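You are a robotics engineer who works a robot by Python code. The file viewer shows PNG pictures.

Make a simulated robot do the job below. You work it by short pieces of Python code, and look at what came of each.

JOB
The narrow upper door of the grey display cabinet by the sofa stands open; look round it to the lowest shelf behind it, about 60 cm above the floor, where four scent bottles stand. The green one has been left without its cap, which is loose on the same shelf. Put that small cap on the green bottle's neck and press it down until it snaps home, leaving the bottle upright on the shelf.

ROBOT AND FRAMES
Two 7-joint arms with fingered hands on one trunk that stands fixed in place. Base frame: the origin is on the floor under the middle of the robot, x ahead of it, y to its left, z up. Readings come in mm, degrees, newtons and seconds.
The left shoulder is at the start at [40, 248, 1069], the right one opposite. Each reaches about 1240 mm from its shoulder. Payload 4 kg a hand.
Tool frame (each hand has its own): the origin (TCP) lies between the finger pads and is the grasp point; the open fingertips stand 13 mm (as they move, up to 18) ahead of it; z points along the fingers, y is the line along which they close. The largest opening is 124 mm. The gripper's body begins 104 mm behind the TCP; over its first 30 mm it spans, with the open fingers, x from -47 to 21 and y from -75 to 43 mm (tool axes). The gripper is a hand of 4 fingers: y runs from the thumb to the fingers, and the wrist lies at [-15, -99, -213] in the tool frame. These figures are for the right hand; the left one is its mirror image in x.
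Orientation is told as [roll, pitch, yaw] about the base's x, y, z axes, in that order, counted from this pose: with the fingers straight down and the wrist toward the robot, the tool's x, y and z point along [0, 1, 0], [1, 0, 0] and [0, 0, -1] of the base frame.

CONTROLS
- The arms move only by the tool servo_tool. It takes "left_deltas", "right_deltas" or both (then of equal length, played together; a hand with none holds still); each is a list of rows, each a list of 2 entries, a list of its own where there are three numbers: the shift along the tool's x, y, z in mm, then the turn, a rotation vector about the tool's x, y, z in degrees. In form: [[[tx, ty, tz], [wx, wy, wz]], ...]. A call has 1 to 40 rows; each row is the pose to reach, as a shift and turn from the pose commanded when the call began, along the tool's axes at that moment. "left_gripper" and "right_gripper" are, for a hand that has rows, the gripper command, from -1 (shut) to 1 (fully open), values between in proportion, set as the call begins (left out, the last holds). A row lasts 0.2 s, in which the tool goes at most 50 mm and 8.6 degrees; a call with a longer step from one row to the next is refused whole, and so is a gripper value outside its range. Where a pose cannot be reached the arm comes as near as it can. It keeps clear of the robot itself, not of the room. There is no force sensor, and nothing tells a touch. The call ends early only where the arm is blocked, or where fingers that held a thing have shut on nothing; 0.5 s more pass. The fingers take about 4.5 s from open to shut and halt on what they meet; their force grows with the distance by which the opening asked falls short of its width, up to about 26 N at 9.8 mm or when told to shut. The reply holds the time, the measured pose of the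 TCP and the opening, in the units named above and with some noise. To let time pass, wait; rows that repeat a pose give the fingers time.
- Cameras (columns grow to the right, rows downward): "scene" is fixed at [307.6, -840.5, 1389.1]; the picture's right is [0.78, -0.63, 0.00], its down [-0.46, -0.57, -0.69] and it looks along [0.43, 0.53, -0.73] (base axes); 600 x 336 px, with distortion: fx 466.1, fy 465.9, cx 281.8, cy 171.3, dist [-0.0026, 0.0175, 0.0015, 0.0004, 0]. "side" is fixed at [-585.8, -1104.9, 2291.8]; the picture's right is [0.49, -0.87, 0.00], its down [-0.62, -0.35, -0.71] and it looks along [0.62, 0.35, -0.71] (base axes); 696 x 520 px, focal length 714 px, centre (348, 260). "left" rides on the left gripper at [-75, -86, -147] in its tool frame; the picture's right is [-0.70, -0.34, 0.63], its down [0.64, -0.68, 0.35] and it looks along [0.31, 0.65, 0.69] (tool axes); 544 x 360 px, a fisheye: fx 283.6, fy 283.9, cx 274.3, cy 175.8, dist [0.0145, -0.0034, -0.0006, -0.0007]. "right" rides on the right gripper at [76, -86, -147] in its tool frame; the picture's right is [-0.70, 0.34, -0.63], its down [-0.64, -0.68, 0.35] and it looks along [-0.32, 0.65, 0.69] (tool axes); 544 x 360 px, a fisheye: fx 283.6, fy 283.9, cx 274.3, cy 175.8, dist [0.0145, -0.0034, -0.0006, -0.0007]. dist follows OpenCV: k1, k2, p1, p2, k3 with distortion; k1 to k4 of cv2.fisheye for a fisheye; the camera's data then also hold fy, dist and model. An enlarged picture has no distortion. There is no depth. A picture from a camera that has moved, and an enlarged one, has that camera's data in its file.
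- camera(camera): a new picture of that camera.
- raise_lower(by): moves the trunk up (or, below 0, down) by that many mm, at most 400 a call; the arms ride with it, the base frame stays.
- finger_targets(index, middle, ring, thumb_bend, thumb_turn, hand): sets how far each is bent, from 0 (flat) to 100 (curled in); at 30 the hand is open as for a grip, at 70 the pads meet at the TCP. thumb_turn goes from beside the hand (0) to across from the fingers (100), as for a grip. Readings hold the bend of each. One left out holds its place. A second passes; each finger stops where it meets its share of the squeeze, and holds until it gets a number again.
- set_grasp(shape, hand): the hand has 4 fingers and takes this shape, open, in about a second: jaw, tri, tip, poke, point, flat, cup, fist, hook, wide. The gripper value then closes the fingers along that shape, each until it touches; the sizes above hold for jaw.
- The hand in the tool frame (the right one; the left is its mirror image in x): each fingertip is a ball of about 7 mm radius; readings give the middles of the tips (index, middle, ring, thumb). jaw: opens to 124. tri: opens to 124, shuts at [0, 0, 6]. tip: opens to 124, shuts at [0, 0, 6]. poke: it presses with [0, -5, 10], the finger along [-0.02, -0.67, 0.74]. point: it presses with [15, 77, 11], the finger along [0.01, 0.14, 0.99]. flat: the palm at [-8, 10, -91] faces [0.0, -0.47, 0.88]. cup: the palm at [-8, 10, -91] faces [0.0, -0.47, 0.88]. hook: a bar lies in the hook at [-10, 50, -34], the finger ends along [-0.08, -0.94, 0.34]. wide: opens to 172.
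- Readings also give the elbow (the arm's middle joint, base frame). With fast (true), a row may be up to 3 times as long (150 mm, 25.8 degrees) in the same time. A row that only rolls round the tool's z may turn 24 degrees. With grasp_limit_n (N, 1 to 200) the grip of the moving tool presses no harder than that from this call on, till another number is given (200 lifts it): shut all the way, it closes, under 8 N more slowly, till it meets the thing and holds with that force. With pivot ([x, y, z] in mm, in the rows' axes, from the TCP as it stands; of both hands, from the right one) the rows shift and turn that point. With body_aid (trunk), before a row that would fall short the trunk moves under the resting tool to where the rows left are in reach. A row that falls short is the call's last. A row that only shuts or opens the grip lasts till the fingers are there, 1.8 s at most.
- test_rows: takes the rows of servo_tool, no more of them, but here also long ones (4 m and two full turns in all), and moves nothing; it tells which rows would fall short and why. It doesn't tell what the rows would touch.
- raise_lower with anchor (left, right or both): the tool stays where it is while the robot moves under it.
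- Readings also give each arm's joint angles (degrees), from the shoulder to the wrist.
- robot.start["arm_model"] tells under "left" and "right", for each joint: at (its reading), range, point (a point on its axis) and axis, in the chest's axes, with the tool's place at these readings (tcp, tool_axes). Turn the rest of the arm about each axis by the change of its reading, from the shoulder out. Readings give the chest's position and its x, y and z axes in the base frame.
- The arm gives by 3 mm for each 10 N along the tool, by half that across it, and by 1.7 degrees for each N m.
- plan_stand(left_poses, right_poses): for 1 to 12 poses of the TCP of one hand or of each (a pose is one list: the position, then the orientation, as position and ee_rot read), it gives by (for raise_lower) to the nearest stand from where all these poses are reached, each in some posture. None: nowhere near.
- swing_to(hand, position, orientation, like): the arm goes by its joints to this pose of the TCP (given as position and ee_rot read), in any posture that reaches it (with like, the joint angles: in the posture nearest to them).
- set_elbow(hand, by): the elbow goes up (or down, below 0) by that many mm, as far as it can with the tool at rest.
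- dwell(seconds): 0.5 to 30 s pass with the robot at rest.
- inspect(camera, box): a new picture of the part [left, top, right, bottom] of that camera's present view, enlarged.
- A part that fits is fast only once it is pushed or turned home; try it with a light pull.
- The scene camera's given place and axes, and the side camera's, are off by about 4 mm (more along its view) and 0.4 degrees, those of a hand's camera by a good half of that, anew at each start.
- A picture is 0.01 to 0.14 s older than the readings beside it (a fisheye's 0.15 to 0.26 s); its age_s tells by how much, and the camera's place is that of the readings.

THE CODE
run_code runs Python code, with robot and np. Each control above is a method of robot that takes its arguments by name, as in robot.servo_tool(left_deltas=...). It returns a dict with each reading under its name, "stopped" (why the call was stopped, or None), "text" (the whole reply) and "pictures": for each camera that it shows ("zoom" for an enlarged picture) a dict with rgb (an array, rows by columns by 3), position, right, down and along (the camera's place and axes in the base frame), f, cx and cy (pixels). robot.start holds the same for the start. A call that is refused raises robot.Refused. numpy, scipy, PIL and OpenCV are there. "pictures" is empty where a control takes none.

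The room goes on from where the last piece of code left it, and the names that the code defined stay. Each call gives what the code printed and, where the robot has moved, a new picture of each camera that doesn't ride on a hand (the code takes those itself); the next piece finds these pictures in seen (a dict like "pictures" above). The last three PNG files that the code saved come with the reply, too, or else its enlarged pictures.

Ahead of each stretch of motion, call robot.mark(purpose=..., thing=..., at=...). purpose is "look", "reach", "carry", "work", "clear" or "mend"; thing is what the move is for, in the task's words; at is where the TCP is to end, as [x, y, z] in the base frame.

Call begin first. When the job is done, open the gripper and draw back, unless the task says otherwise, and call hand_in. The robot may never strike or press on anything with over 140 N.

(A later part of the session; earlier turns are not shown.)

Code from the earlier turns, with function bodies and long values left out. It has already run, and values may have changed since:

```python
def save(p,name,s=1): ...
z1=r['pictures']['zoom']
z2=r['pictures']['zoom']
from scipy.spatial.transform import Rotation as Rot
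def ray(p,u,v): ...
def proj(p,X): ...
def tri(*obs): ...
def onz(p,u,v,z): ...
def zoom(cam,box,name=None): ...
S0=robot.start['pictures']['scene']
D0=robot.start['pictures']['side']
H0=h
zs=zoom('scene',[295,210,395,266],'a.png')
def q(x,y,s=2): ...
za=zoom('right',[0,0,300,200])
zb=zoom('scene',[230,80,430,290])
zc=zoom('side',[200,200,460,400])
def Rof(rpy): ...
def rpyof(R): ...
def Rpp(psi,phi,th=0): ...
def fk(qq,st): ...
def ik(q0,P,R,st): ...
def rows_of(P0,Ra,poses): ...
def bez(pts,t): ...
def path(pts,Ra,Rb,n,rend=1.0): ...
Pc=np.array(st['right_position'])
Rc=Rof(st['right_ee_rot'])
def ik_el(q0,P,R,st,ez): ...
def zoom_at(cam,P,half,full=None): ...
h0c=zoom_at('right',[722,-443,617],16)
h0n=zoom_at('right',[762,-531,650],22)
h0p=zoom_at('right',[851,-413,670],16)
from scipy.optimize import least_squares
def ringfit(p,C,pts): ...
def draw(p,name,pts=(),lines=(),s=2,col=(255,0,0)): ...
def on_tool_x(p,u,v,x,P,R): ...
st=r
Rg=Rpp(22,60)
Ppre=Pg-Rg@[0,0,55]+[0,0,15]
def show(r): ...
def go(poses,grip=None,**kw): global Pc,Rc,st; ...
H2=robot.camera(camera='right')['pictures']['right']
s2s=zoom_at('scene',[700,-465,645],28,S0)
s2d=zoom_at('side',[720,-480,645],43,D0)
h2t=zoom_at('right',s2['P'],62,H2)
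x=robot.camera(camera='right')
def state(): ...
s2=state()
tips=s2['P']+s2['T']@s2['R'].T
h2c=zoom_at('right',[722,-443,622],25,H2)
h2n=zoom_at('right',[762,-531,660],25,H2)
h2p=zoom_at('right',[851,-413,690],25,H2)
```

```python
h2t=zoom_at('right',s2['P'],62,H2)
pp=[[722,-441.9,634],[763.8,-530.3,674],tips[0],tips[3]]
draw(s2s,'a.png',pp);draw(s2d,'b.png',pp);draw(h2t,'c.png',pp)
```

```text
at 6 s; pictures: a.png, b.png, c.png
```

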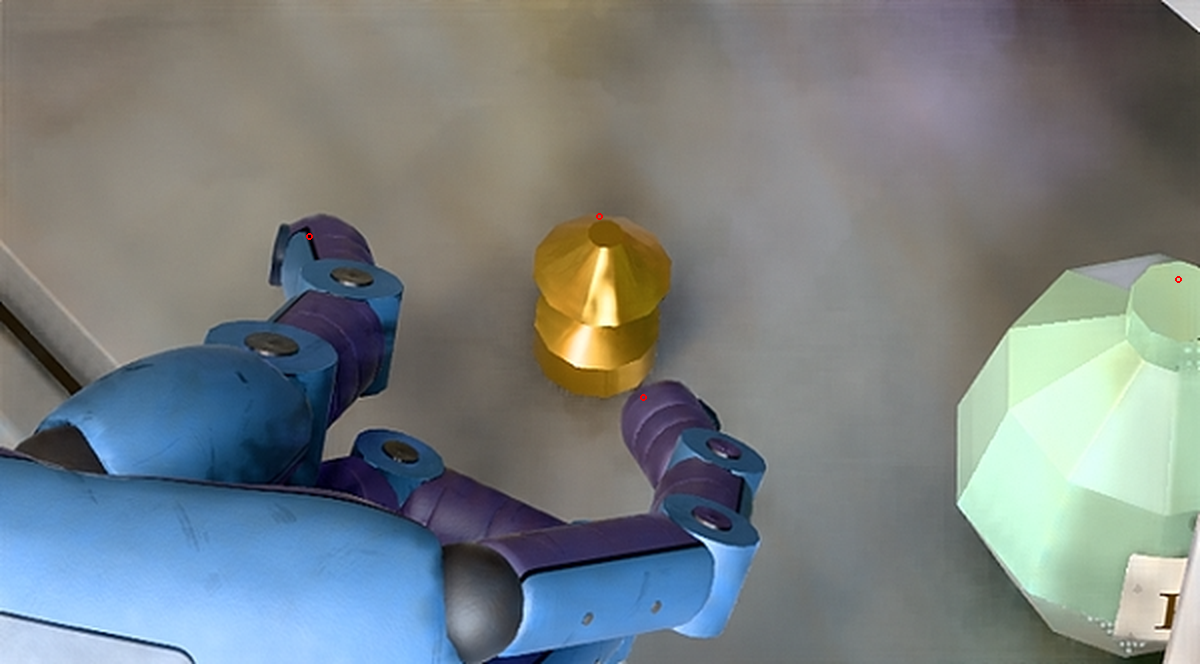

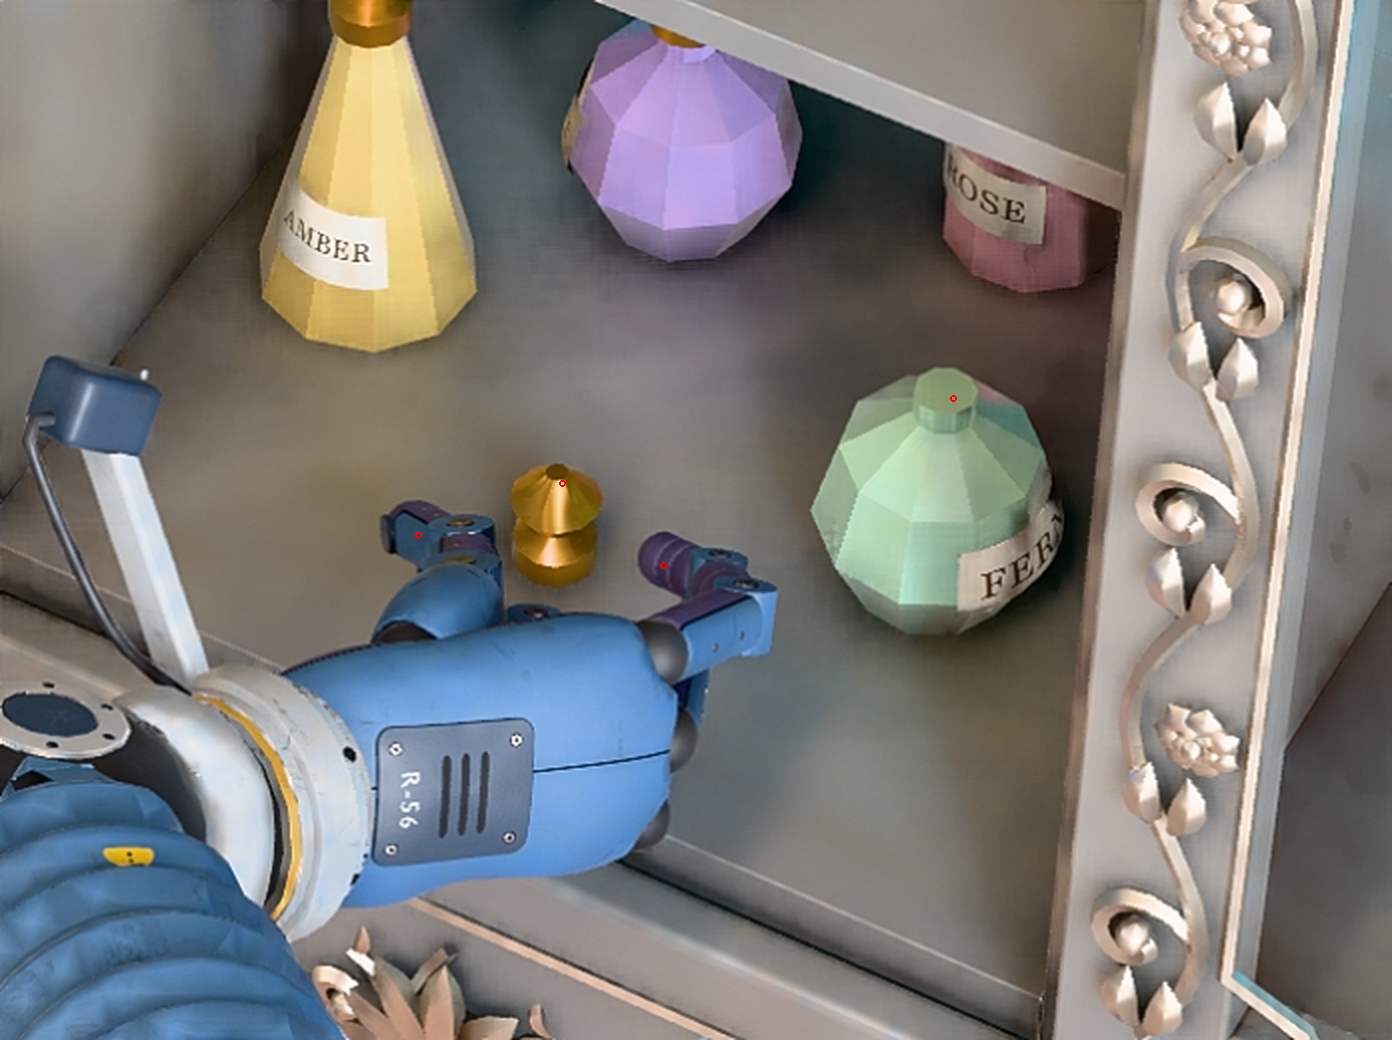

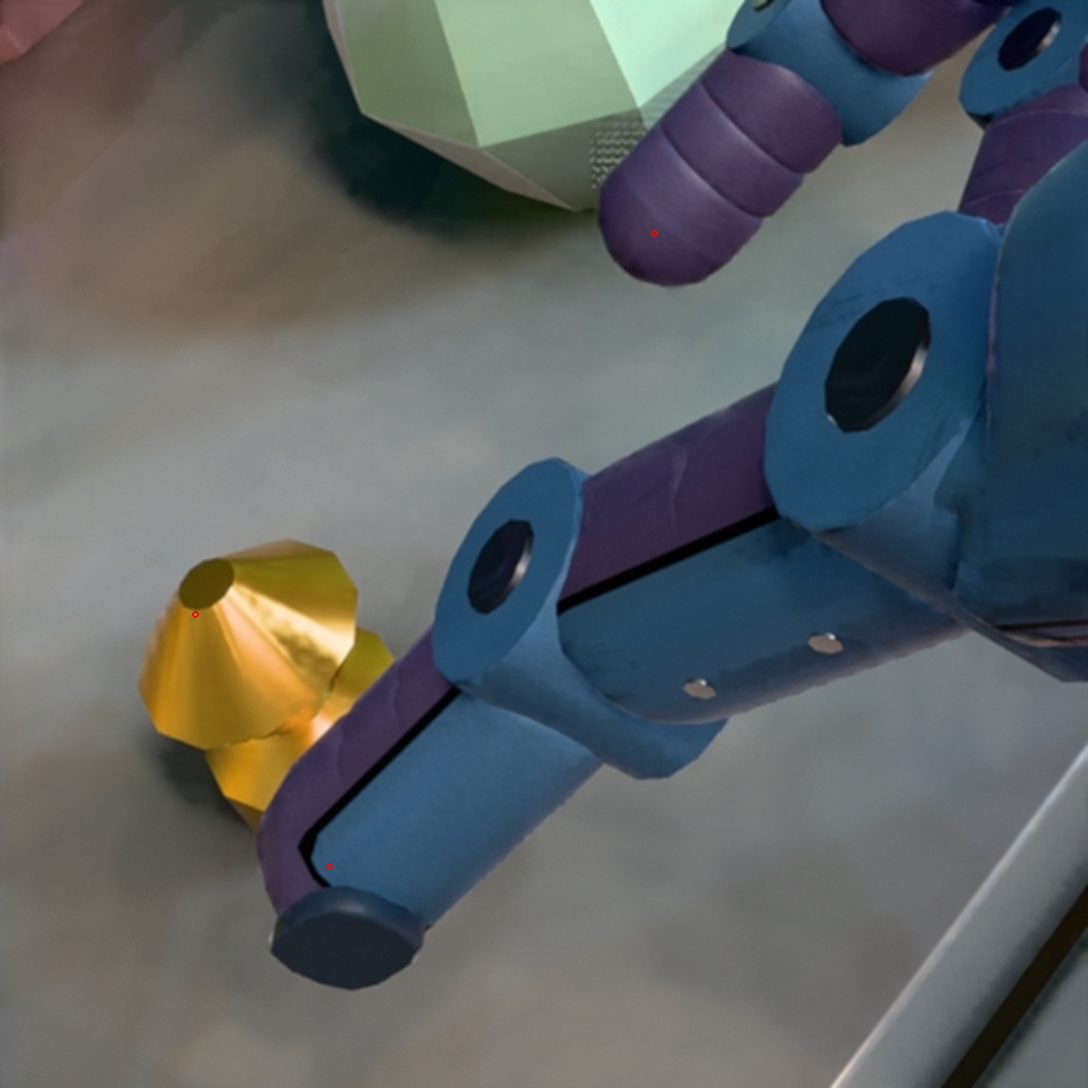

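```python
def corr(p,x):
    R=Rot.from_rotvec(np.radians(x[3:6])).as_matrix();o=dict(p)
    o['position']=np.array(p['position'])+x[:3]
    for k in('right','down','along'):o[k]=R@p[k]
    return o
OBS=[('cap','S',zs,286,161,.2),('cap','D',s2d,557,471,.3),('cap','H0',h0c,581,447,.2),('cap','H2',h2c,483.5,366,.15),
('neck','S',zs,860,229,.2),('neck','D',s2d,946,390,.3),('neck','H0',h0n,659,414,.2),('neck','H2',h2n,470,327.5,.15),
('purple','H0',h0p,627,194,.3),('purple','H2',h2p,406,310,.2),
('i2','S',s2s,660,418,1),('i2','D',s2d,665,557,1),('i2','H2',h2t,668,217,.5),
('t2','S',s2s,323,253,1),('t2','D',s2d,414,527,1),('t2','H2',h2t,347,855,.7),
('ip2','S',s2s,351,276,.3),('ip2','D',s2d,461,523,.4),('ip2','H2',h2t,497,566,.3),
('mp2','S',s2s,271,343,.3),('mp2','H2',h2t,875,364,.3),
('uFL','H0',za,349,28,1.5),('uFL','S',zb,366,82,1.5),('uFL','D',zc,653,214,1.5),
('knob','S',z1,408,86,2),('knob','D',z2,575,100,2)]
KNOWN={'i2':(tips[0],.7),'t2':(tips[3],.7)}
def ba(OBS,KNOWN,verbose=True):
    cams=sorted({o[1] for o in OBS});pts=sorted({o[0] for o in OBS})
    X0=[KNOWN[n][0] if n in KNOWN else tri(*[(o[2],*q(o[3],o[4])) for o in OBS if o[0]==n])[0] for n in pts]
    def un(x): return {c:x[6*i:6*i+6] for i,c in enumerate(cams)},{n:x[6*len(cams)+3*i:6*len(cams)+3*i+3] for i,n in enumerate(pts)}
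    def f(x):
        C,X=un(x);res=[]
        for n,c,p,u,v,s in OBS:
            o,d=ray(corr(p,C[c]),*q(u,v));w=X[n]-o;res+=list((w-d*(w@d))/s)
        for c in cams: res+=list(C[c]/(np.r_[3,3,3,.3,.3,.3] if c in'SD' else np.r_[1.6,1.6,1.6,.2,.2,.2]))
        for n,(P,s) in KNOWN.items(): res+=list((X[n]-P)/s)
        return np.array(res)
    s=least_squares(f,np.r_[np.zeros(6*len(cams)),np.ravel(X0)],x_scale='jac');C,X=un(s.x)
    sd=un(np.sqrt(np.diag(np.linalg.inv(s.jac.T@s.jac))))[1]
    if verbose:
        for c in C:print(c,C[c].round(2))
        for n in X:print(n,X[n].round(1),sd[n].round(1))
        print('res',np.linalg.norm(s.fun[:3*len(OBS)].reshape(-1,3),axis=1).round(1))
    return C,X
CC,XX=ba(OBS,KNOWN);print(tips)
print('wall',onz(corr(h2n,CC['H2']),*q(200,115),XX['cap'][2]-32),onz(corr(h2n,CC['H2']),*q(1087,352),XX['cap'][2]-32))
print('post',onz(corr(s2d,CC['D']),*q(1042,995),XX['cap'][2]-32))
```

```text
D [-0.8  -0.93 -3.81 -0.05 -0.06  0.06]
H0 [ 0.83  0.88 -0.12  0.09  0.06 -0.05]
H2 [ 0.24  1.03 -0.05  0.15  0.1  -0.05]
S [ 0.55  2.1   7.17 -0.19  0.06  0.28]
cap [ 719.4 -442.7  638. ] [0.9 0.6 1. ]
i2 [ 688.  -488.5  662.3] [0.6 0.5 0.6]
ip2 [ 657.1 -447.9  683.4] [0.8 0.6 1. ]
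knob [ 635.7 -483.2  934.2] [6.8 5.2 8.4]
mp2 [ 627.9 -462.9  707.2] [0.8 0.6 1. ]
neck [ 760.7 -530.4  677.4] [0.9 0.6 0.9]
purple [ 843.8 -413.7  709.8] [1.5 0.8 1. ]
t2 [ 666.8 -430.   662. ] [0.6 0.6 0.6]
uFL [ 672.8 -308.9  877.7] [2.5 2.6 2.5]
res [0.4 0.5 0.4 0.3 0.2 0.9 0.1 0.6 0.7 0.5 0.4 0.8 0.4 0.5 0.2 0.5 0.8 1.
 0.1 0.7 0.7 0.2 0.7 0.5 8.5 8.5]
[[ 688.01169686 -487.98503405  662.36170847]
 [ 619.65072676 -475.87335393  685.74856314]
 [ 604.64931953 -479.06661464  677.29274461]
 [ 667.02175665 -430.13183391  662.06230399]]
wall [ 946.  -614.5  606. ] [ 806.4 -614.7  606. ]
post [ 652.3 -614.9  606. ]
at 6 s; pictures: none, as the robot has not moved
```

```python
OBS=[o for o in OBS if o[0]!='knob']
CC,XX=ba(OBS,KNOWN)
hc=corr(h2c,CC['H2']);C=XX['cap']
print('diamond',ringfit(hc,C,[(362,553),(396,632),(481,664),(590,641),(690,567),(750,470),(756,380),(712,310),(633,286)]))
print('skirt top',ringfit(hc,C,[(482,670),(515,745),(793,456)]))
hc=corr(h0c,CC['H0'])
print('skirt bot',ringfit(hc,C,[(403,608),(410,652),(447,700),(511,736),(575,750),(628,738),(655,708)]))
hc=corr(h2p,CC['H2']);C=XX['purple']
print('P diamond',ringfit(hc,C,[(334,553),(381,565),(470,543),(573,487),(660,416),(705,352),(702,315)]))
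print('P waist',ringfit(hc,C,[(558,600),(582,603),(625,589),(675,558),(706,525)]))
print('P skirt top',ringfit(hc,C,[(514,703),(553,717),(634,695),(726,645),(802,580),(839,523),(835,486)]))
print('P skirt bot',ringfit(hc,C,[(606,789),(646,805),(724,785),(812,734),(885,671),(920,614),(916,576)]))
print('P neck bot',ringfit(hc,C,[(735,846),(776,852),(843,828),(912,779),(955,723)]))
hc=corr(h2n,CC['H2']);C=XX['neck']
print('neck top',ringfit(hc,C,[(353,358),(371,393),(427,400),(501,380),(563,338),(585,293),(567,262),(510,254),(439,274),(379,315)]))
print('neck bot',ringfit(hc,C,[(416,489),(471,498),(544,480),(604,440),(627,393)]))
```

```text
D [ 0.19  0.24 -0.18 -0.13 -0.    0.09]
H0 [ 0.79  0.93 -0.24  0.09  0.02 -0.03]
H2 [-0.07  1.17  0.15  0.15  0.04 -0.06]
S [-1.16  0.02  1.57  0.01 -0.23  0.38]
cap [ 719.4 -442.6  638.2] [0.9 0.6 1. ]
i2 [ 688.1 -488.5  662.4] [0.6 0.5 0.6]
ip2 [ 657.3 -448.   683.3] [0.8 0.6 1. ]
mp2 [ 628.1 -463.1  706.7] [0.8 0.6 1. ]
neck [ 760.5 -530.3  677.8] [0.9 0.6 0.9]
purple [ 843.5 -413.7  710.3] [1.5 0.8 1. ]
t2 [ 666.9 -430.   662. ] [0.6 0.6 0.6]
uFL [ 672.5 -309.   877.5] [2.5 2.6 2.5]
res [0.1 0.5 0.3 0.1 0.5 0.4 0.1 0.5 0.5 0.3 0.4 0.7 0.4 0.5 0.3 0.5 0.2 0.2
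 0.1 0.3 0.3 0.  0.  0. ]
diamond (array([ 11.9, -10.1]), np.float64(0.07))
skirt top (array([ 11. , -23.9]), np.float64(0.11))
skirt bot (array([ 11. , -31.6]), np.float64(0.13))
P diamond (array([ 11.9, -10. ]), np.float64(0.17))
P waist (array([  5.1, -19.9]), np.float64(0.08))
P skirt top (array([ 10.9, -23.8]), np.float64(0.09))
P skirt bot (array([ 10.9, -31.9]), np.float64(0.12))
P neck bot (array([  7.9, -39.9]), np.float64(0.11))
neck top (array([8. , 0.2]), np.float64(0.19))
neck bot (array([ 28. , -26.8]), np.float64(3.99))
at 6 s; pictures: none, as the robot has not moved
```

```python
pinch=np.array([0.6,-0.8,5.7])
W=np.array([719.4,-442.6,620.3])
Pg=W-Rg@pinch;print(Pg)
robot.mark(purpose='reach',thing='the small cap',at=Pg.round().tolist())
r=go(path([Pc,Pg-Rg@[0,0,22]+[0,0,4],Pg],Rc,Rg,7))
s3=state();tips3=s3['P']+s3['T']@s3['R'].T;print(tips3.round(1),(tips3[0]+tips3[3])/2)
H3=robot.camera(camera='right')['pictures']['right'];print(s3['R'].T@(H3['position']-s3['P']))
s3s=zoom_at('scene',W,20,S0);s3d=zoom_at('side',W,30,D0);h3t=zoom_at('right',s3['P'],62,H3)
pp=[XX['cap'],W,tips3[0],tips3[3]]
draw(corr(s3s,CC['S']),'a.png',pp);draw(corr(s3d,CC['D']),'b.png',pp);draw(corr(h3t,CC['H2']),'c.png',pp)
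```

```text
[ 714.84463092 -445.30331637  622.63038476]
{'stopped': None, 'clock': 8.4, 'right_position': [714.0, -445.1, 624.2], 'right_ee_rot': [59.8, -0.1, -67.9], 'right_grip_width': 46.4, 'right_shape': 'tip', 'right_bend': [55.0, 93.0, 95.0, 55.0, 100.0], 'right_fingertips': [[0.2, 29.7, 4.3], [-9.1, -7.2, -58.3], [-24.0, -9.9, -67.1], [1.2, -31.8, 6.4]], 'right_joint angles': [35.5, 69.0, -59.3, 115.2, -14.0, -60.0, 167.9], 'right_elbow': [155.9, -721.5, 886.0], "right joints allow a turn about the tool's z of": [120.0, -160.0]}
cmd [ 714.8 -445.3  622.6] [ 60.   0. -68.] rot err [-0.17  0.15  0.1 ]
[[ 728.7 -471.2  622.3]
 [ 660.4 -459.1  645.6]
 [ 645.3 -462.3  637.2]
 [ 707.7 -413.3  622. ]] [ 718.21672676 -442.25843398  622.11200623]
[  74.52358611  -86.71985505 -146.00356795]
at 8 s; pictures: scene, side, a.png, b.png, c.png
```

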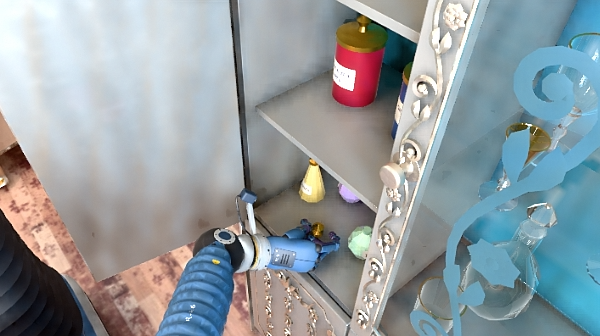

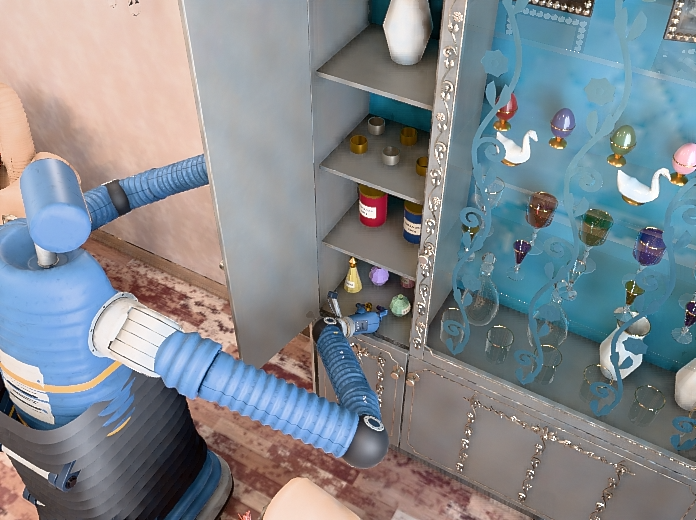

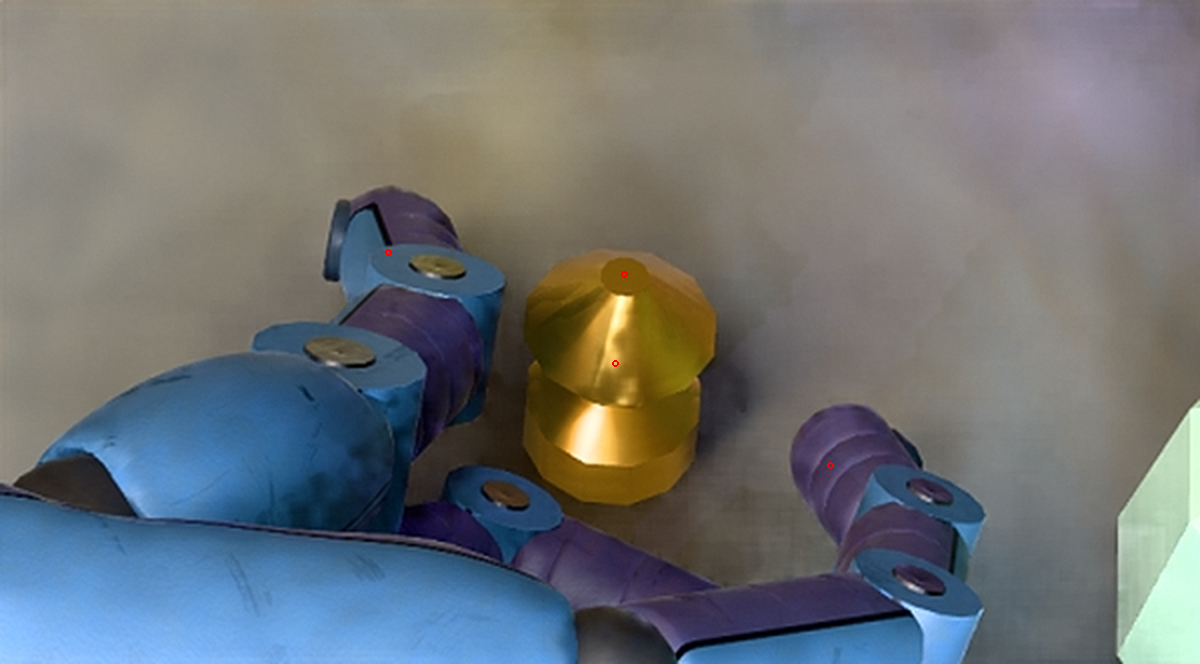

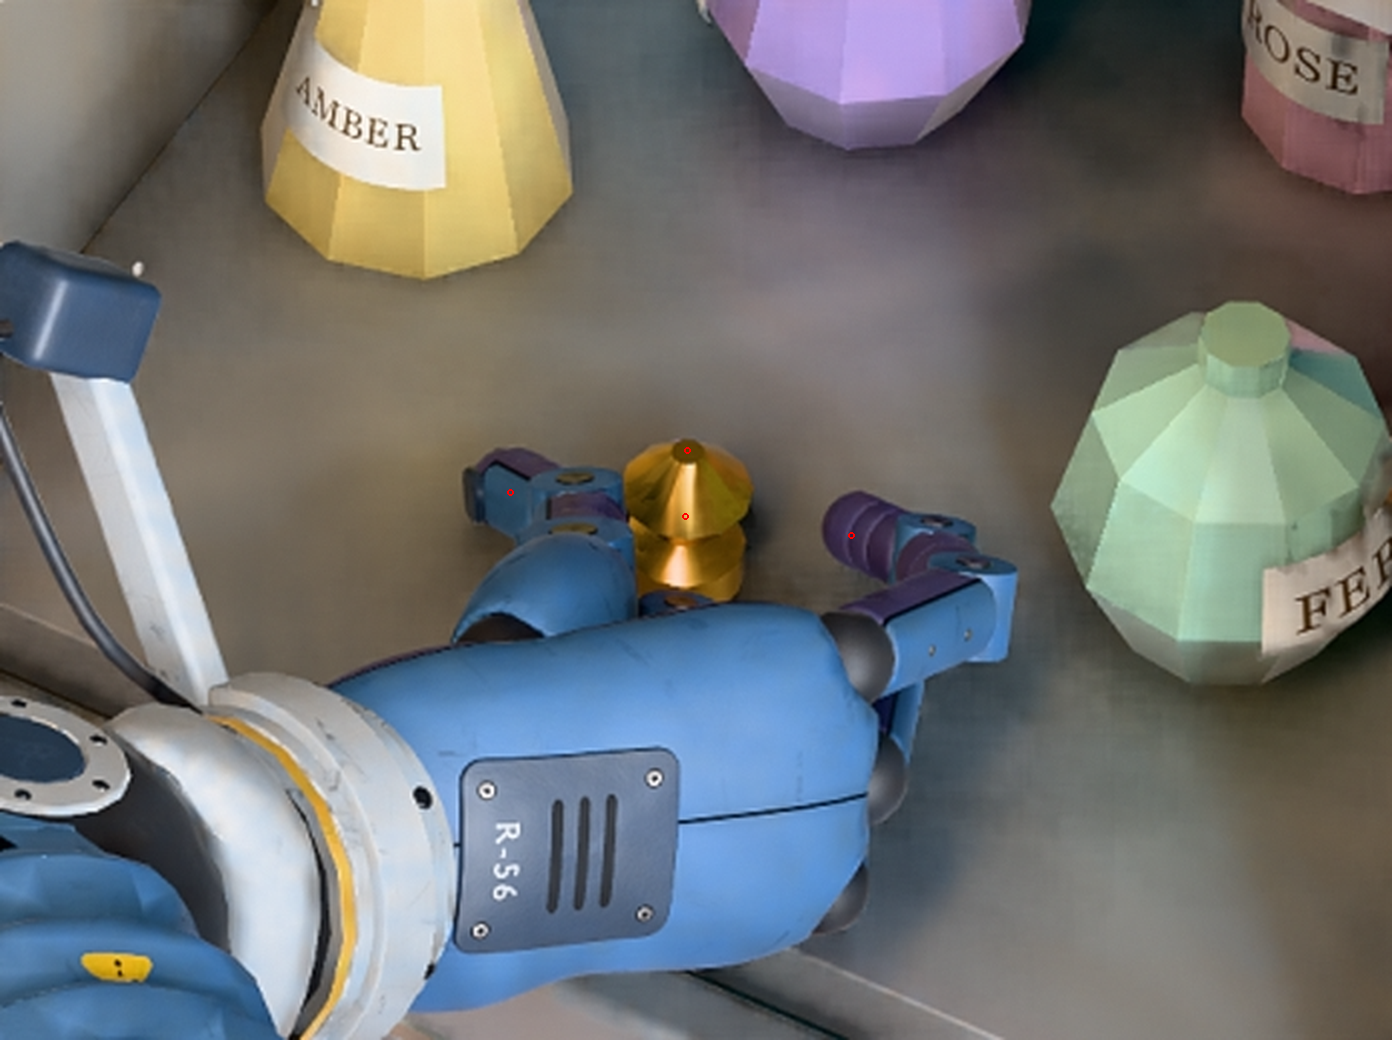

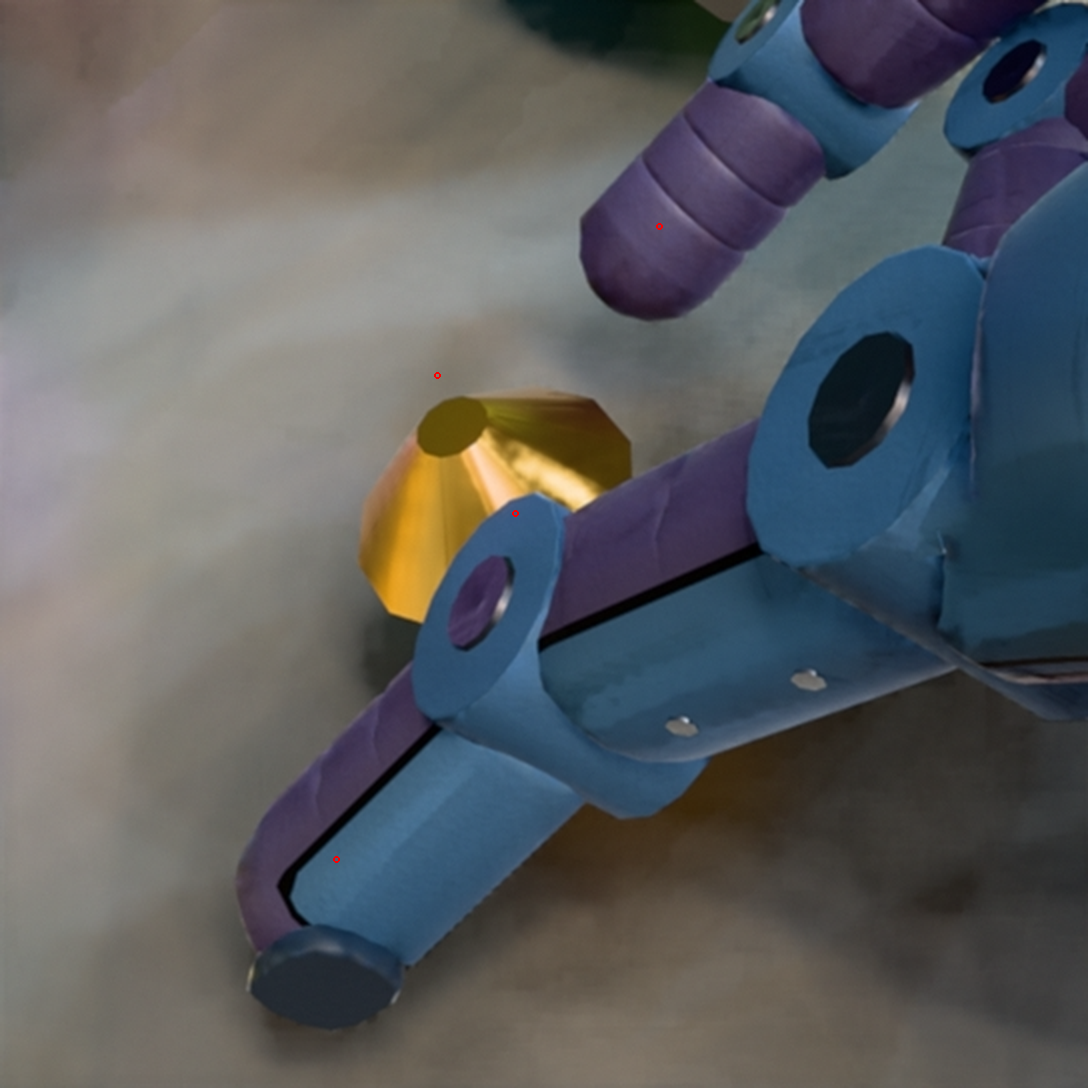

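```python
OBS+=[('cap','S',s3s,625,275.5,.2),('cap','D',s3d,687,451,.3),('cap','H3',h3t,452,426,.15),
('ip3','S',s3s,438,266,.3),('ip3','D',s3d,574,478,.4),('ip3','H3',h3t,478,603,.3),
('mp3','S',s3s,340,351,.3),('mp3','D',s3d,576,528,.4),('mp3','H3',h3t,858,399,.3),
('i3','S',s3s,845,457,1),('i3','D',s3d,856,527,1),('i3','H3',h3t,649,251,.5),
('t3','S',s3s,390,240,1),('t3','D',s3d,506,484,1),('t3','H3',h3t,327,892,.7)]
KNOWN.update({'i3':(tips3[0],.9),'t3':(tips3[3],.9),'i2':(tips[0],.9),'t2':(tips[3],.9)})
CC,XX=ba(OBS,KNOWN)
print('moved',XX['ip3']-XX['ip2'],XX['mp3']-XX['mp2'],'readings',s3['P']-s2['P'],'cmd',Pg-Ppre)
print('pinch mid - waist',(XX['i3']+XX['t3'])/2-(XX['cap']-[0,0,18]))
```

```text
D [ 0.17  0.64 -0.46 -0.13  0.03  0.06]
H0 [ 0.51  0.81 -0.63  0.06  0.08 -0.02]
H2 [-0.44  1.09 -0.43  0.14  0.16 -0.06]
H3 [ 0.   -0.17  2.29 -0.03 -0.13  0.02]
S [-0.71 -0.19  1.33  0.02 -0.14  0.35]
cap [ 719.  -442.7  637. ] [0.7 0.5 0.7]
i2 [ 687.6 -488.7  661.7] [0.6 0.6 0.7]
i3 [ 729.7 -471.4  622.6] [0.6 0.6 0.7]
ip2 [ 656.9 -448.1  682.3] [0.7 0.5 0.9]
ip3 [ 699.  -430.9  643.3] [0.7 0.5 0.9]
mp2 [ 627.6 -463.3  705.9] [0.7 0.5 0.8]
mp3 [ 670.  -446.2  666.8] [0.7 0.5 0.8]
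neck [ 760.1 -530.5  676.7] [0.7 0.5 0.8]
purple [ 843.1 -413.7  709. ] [1.3 0.7 0.9]
t2 [ 666.3 -430.1  661.5] [0.7 0.6 0.8]
t3 [ 707.9 -413.   622.4] [0.7 0.6 0.8]
uFL [ 672.3 -309.1  876.6] [2.4 2.5 2.4]
res [0.5 0.9 0.2 0.5 0.5 0.5 0.1 0.5 0.5 0.3 0.3 0.8 0.8 0.3 0.3 0.8 0.4 0.3
 0.2 0.4 0.4 0.1 0.1 0.1 0.4 0.2 1.2 0.5 1.1 1.1 0.7 0.6 0.4 0.7 0.4 0.9
 0.1 0.7 0.6]
moved [ 42.15936444  17.17750155 -39.02588097] [ 42.37061549  17.07232042 -39.1160244 ] readings [ 40.7  16.8 -40.1] cmd [ 41.82548201  17.48623203 -38.86961524]
pinch mid - waist [-0.15786787  0.54961922  3.52190142]
at 8 s; pictures: none, as the robot has not moved
```

```python
Pn=Pc+[0.1,-0.4,-3.2]
r=go([(Pn,Rg)]*5,grip=-1,grasp_limit_n=12)
s4=state()
def look(W,hs=20,hd=30,hh=62):
    H=robot.camera(camera='right')['pictures']['right']
    return zoom_at('scene',W,hs,S0),zoom_at('side',W,hd,D0),zoom('right',[199,172,323,296]),H
s4s,s4d,h4t,H4=look(W)
pp=[XX['cap']]
draw(corr(s4s,CC['S']),'a.png',pp);draw(corr(s4d,CC['D']),'b.png',pp);draw(h4t,'c.png')
```

```text
{'stopped': None, 'clock': 9.8, 'right_position': [715.1, -446.0, 621.6], 'right_ee_rot': [59.8, -0.1, -67.9], 'right_grip_width': 19.6, 'right_shape': 'tip', 'right_bend': [65.0, 93.0, 95.0, 62.0, 100.0], 'right_fingertips': [[1.2, 15.5, 5.6], [-9.1, -7.2, -58.3], [-24.0, -9.9, -67.1], [1.3, -20.6, 6.5]], 'right_joint angles': [33.8, 68.5, -57.3, 115.0, -14.2, -59.7, 167.3], 'right_elbow': [150.2, -724.1, 878.8], "right joints allow a turn about the tool's z of": [120.0, -160.0]}
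cmd [ 714.9 -445.7  619.4] [ 60.   0. -68.] rot err [-0.17  0.15  0.1 ]
at 10 s; pictures: scene, side, a.png, b.png, c.png
```

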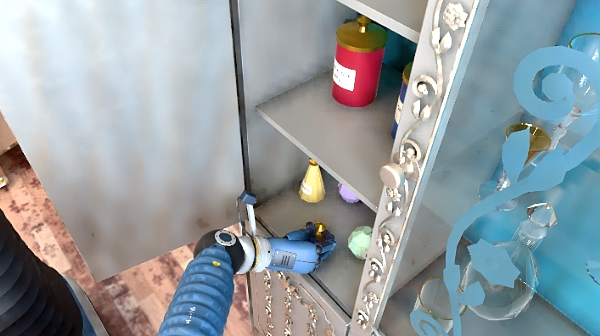

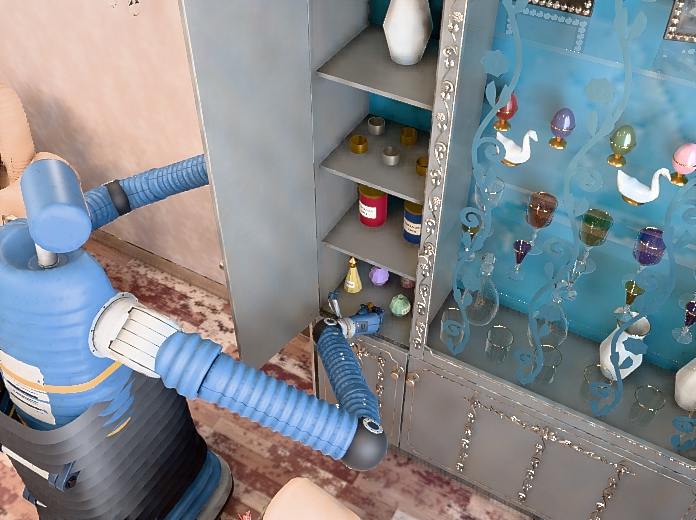

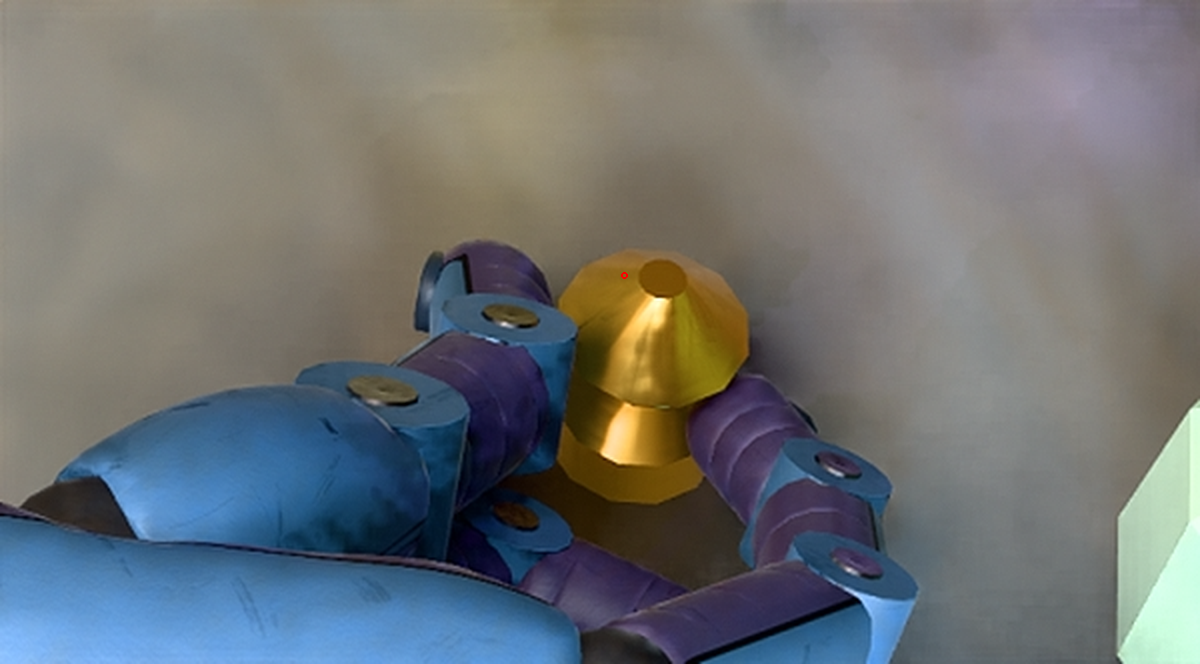

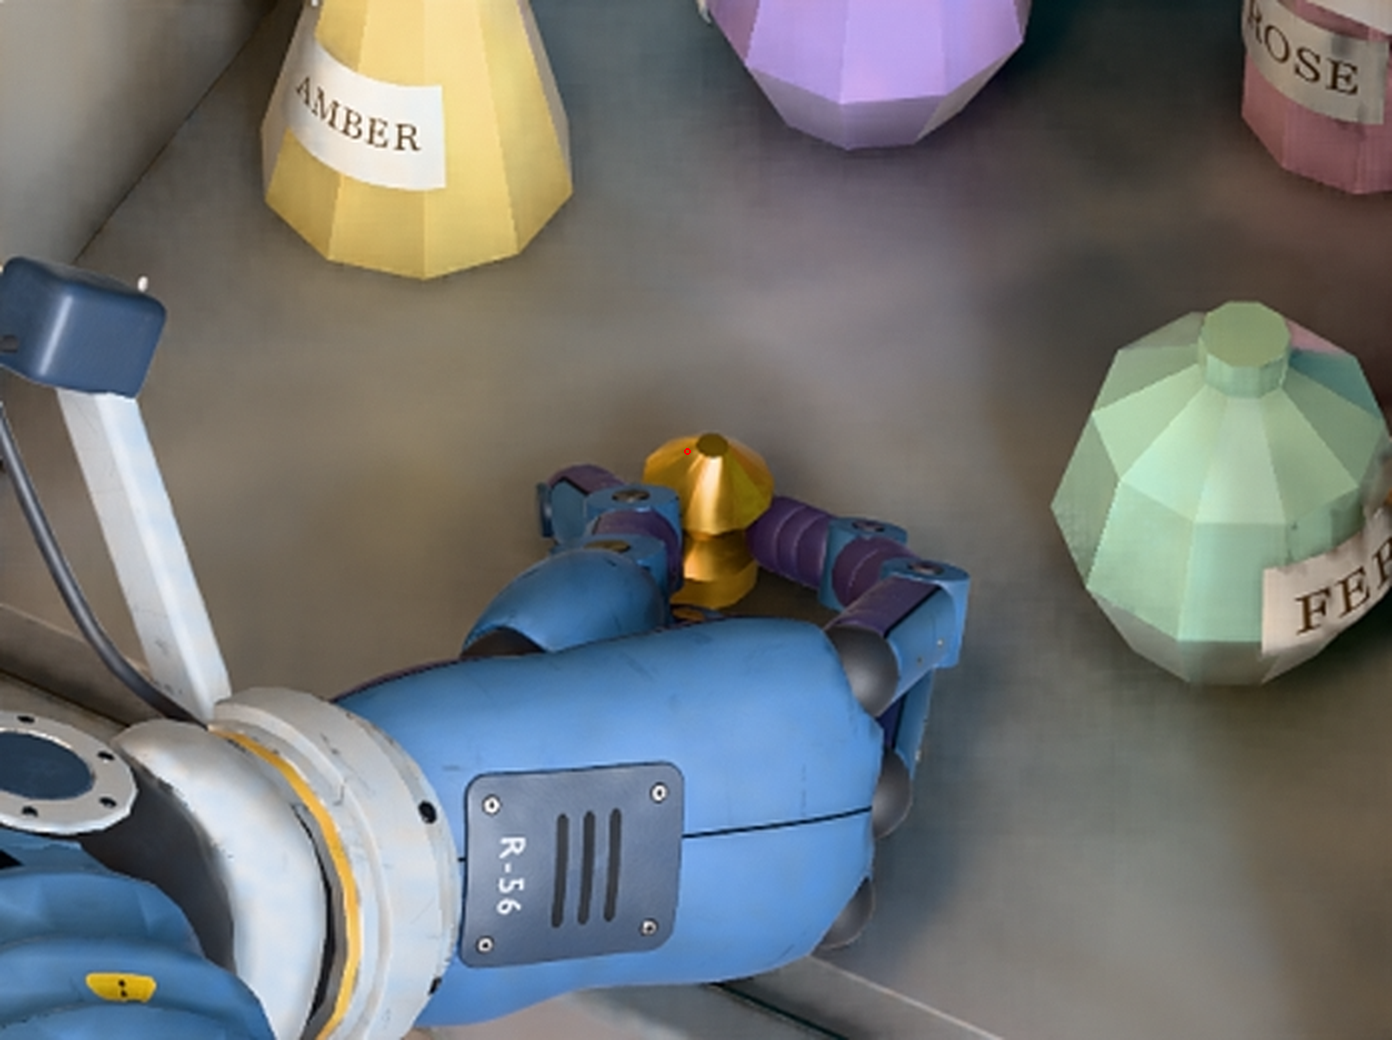

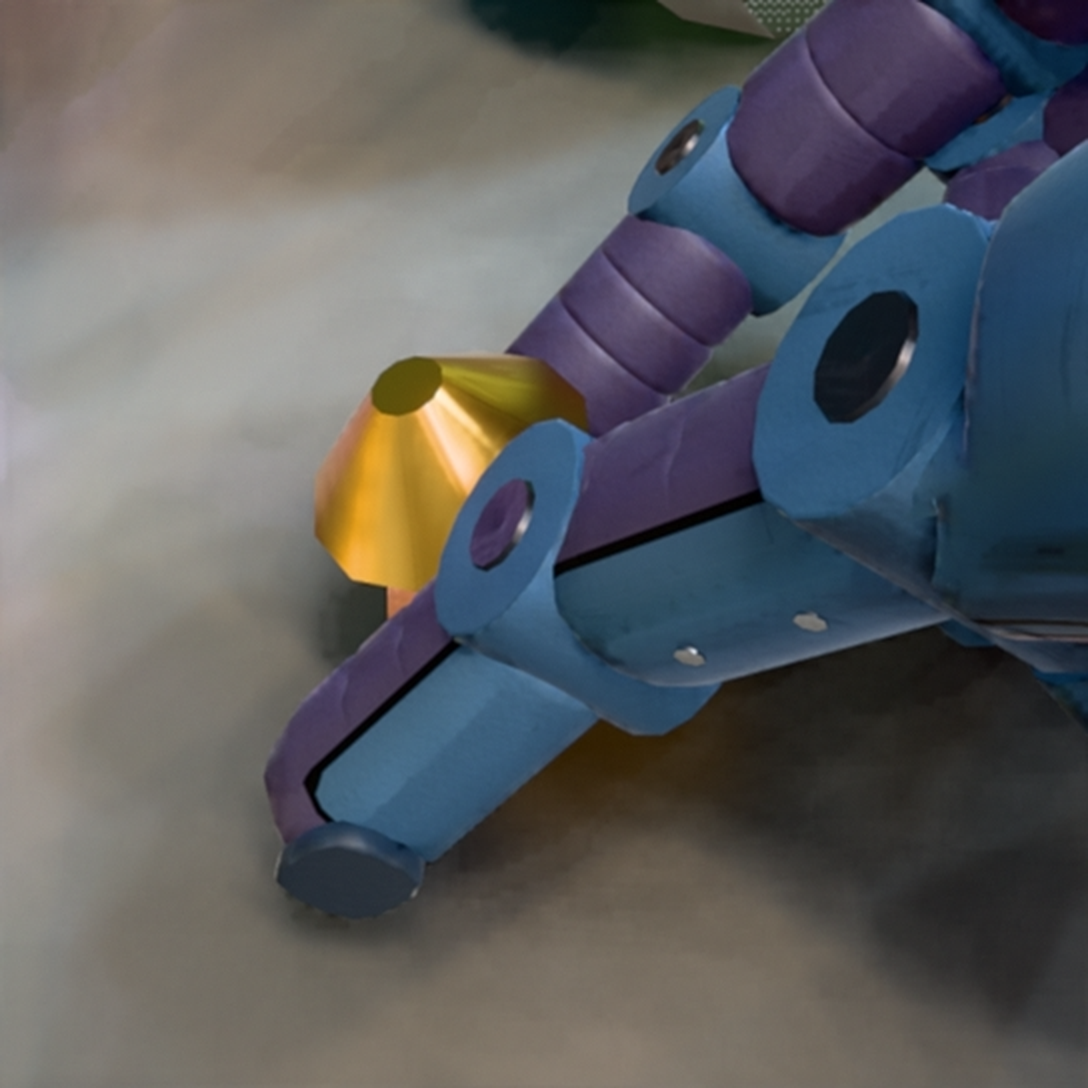

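```python
RING={'dia':(12,10),'st':(11,24),'sb':(11,32),'tip':(3,0)}
def capfit(tops,rings,x0):
    def f(x):
        T=x[:3];ax=np.array([x[3],x[4],1.]);ax/=np.linalg.norm(ax);res=[]
        for p,u,v,s in tops:
            o,d=ray(p,*q(u,v));w=T-o;res+=list((w-d*(w@d))/s)
        for p,k,pts,s in rings:
            rr,dz=RING[k];C=T-ax*dz
            for u,v in pts:
                o,d=ray(p,*q(u,v));X=o+d*((C-o)@ax)/(d@ax);res.append((np.linalg.norm(X-C)-rr)/s)
        return res
    s=least_squares(f,np.r_[x0,0,0],x_scale='jac');sd=np.sqrt(np.diag(np.linalg.inv(s.jac.T@s.jac)))
    ax=np.r_[s.x[3:],1];ax/=np.linalg.norm(ax)
    print('top',s.x[:3].round(2),'tilt xy deg',np.degrees(s.x[3:]).round(1),'sd',sd[:3].round(2),np.degrees(sd[3:]).round(1),'bottom',(s.x[:3]-32*ax).round(2),'maxres',np.abs(s.fun).max().round(1))
    return s.x[:3],ax
def circles(T,ax):
    e1=np.cross(ax,[0,1,0]);e1/=np.linalg.norm(e1);e2=np.cross(ax,e1);t=np.linspace(0,2*np.pi,49)[:,None]
    return [T-ax*dz+rr*(np.cos(t)*e1+np.sin(t)*e2) for rr,dz in RING.values()]
# hand camera in the commanded tool frame, from the fitted pose at stop 3
c3=corr(h3t,CC['H3']);HE=dict(position=Rg.T@(c3['position']-Pg),**{k:Rg.T@c3[k] for k in('right','down','along')})
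def handcam(p,P,R):
    o=dict(p);o['position']=P+R@HE['position']
    for k in('right','down','along'):o[k]=R@HE[k]
    return o
cs,cd,ch=corr(s4s,CC['S']),corr(s4d,CC['D']),handcam(h4t,Pc,Rc)
T4,ax4=capfit([(cs,662,278,.2),(cd,712,445,.3),(ch,406.5,386,.3)],
 [(cs,'dia',[(749,318),(748,355),(727,388),(691,406),(648,408),(606,393),(558,297),(580,267)],.3),
  (cs,'st',[(578,443),(614,464),(655,466),(689,453)],.3),(cs,'sb',[(562,468),(592,493),(632,503),(672,497),(702,478)],.3),
  (ch,'dia',[(315,482),(316,535),(351,580),(417,590),(586,400),(548,362)],.3)],XX['cap'])
print('waist in tool',Rc.T@(T4-18*ax4-Pc-[0,0,2.2]))
draw(cs,'a.png',[T4],circles(T4,ax4));draw(cd,'b.png',[T4],circles(T4,ax4));draw(ch,'c.png',[T4],circles(T4,ax4))
```

```text
top [ 721.98 -446.13  637.43] tilt xy deg [ 1.6 -3.1] sd [0.18 0.11 0.19] [0.5 0.5] bottom [ 721.09 -444.42  605.49] maxres 1.8
waist in tool [1.25076044 1.94904434 6.5026771 ]
at 10 s; pictures: a.png, b.png, c.png
```

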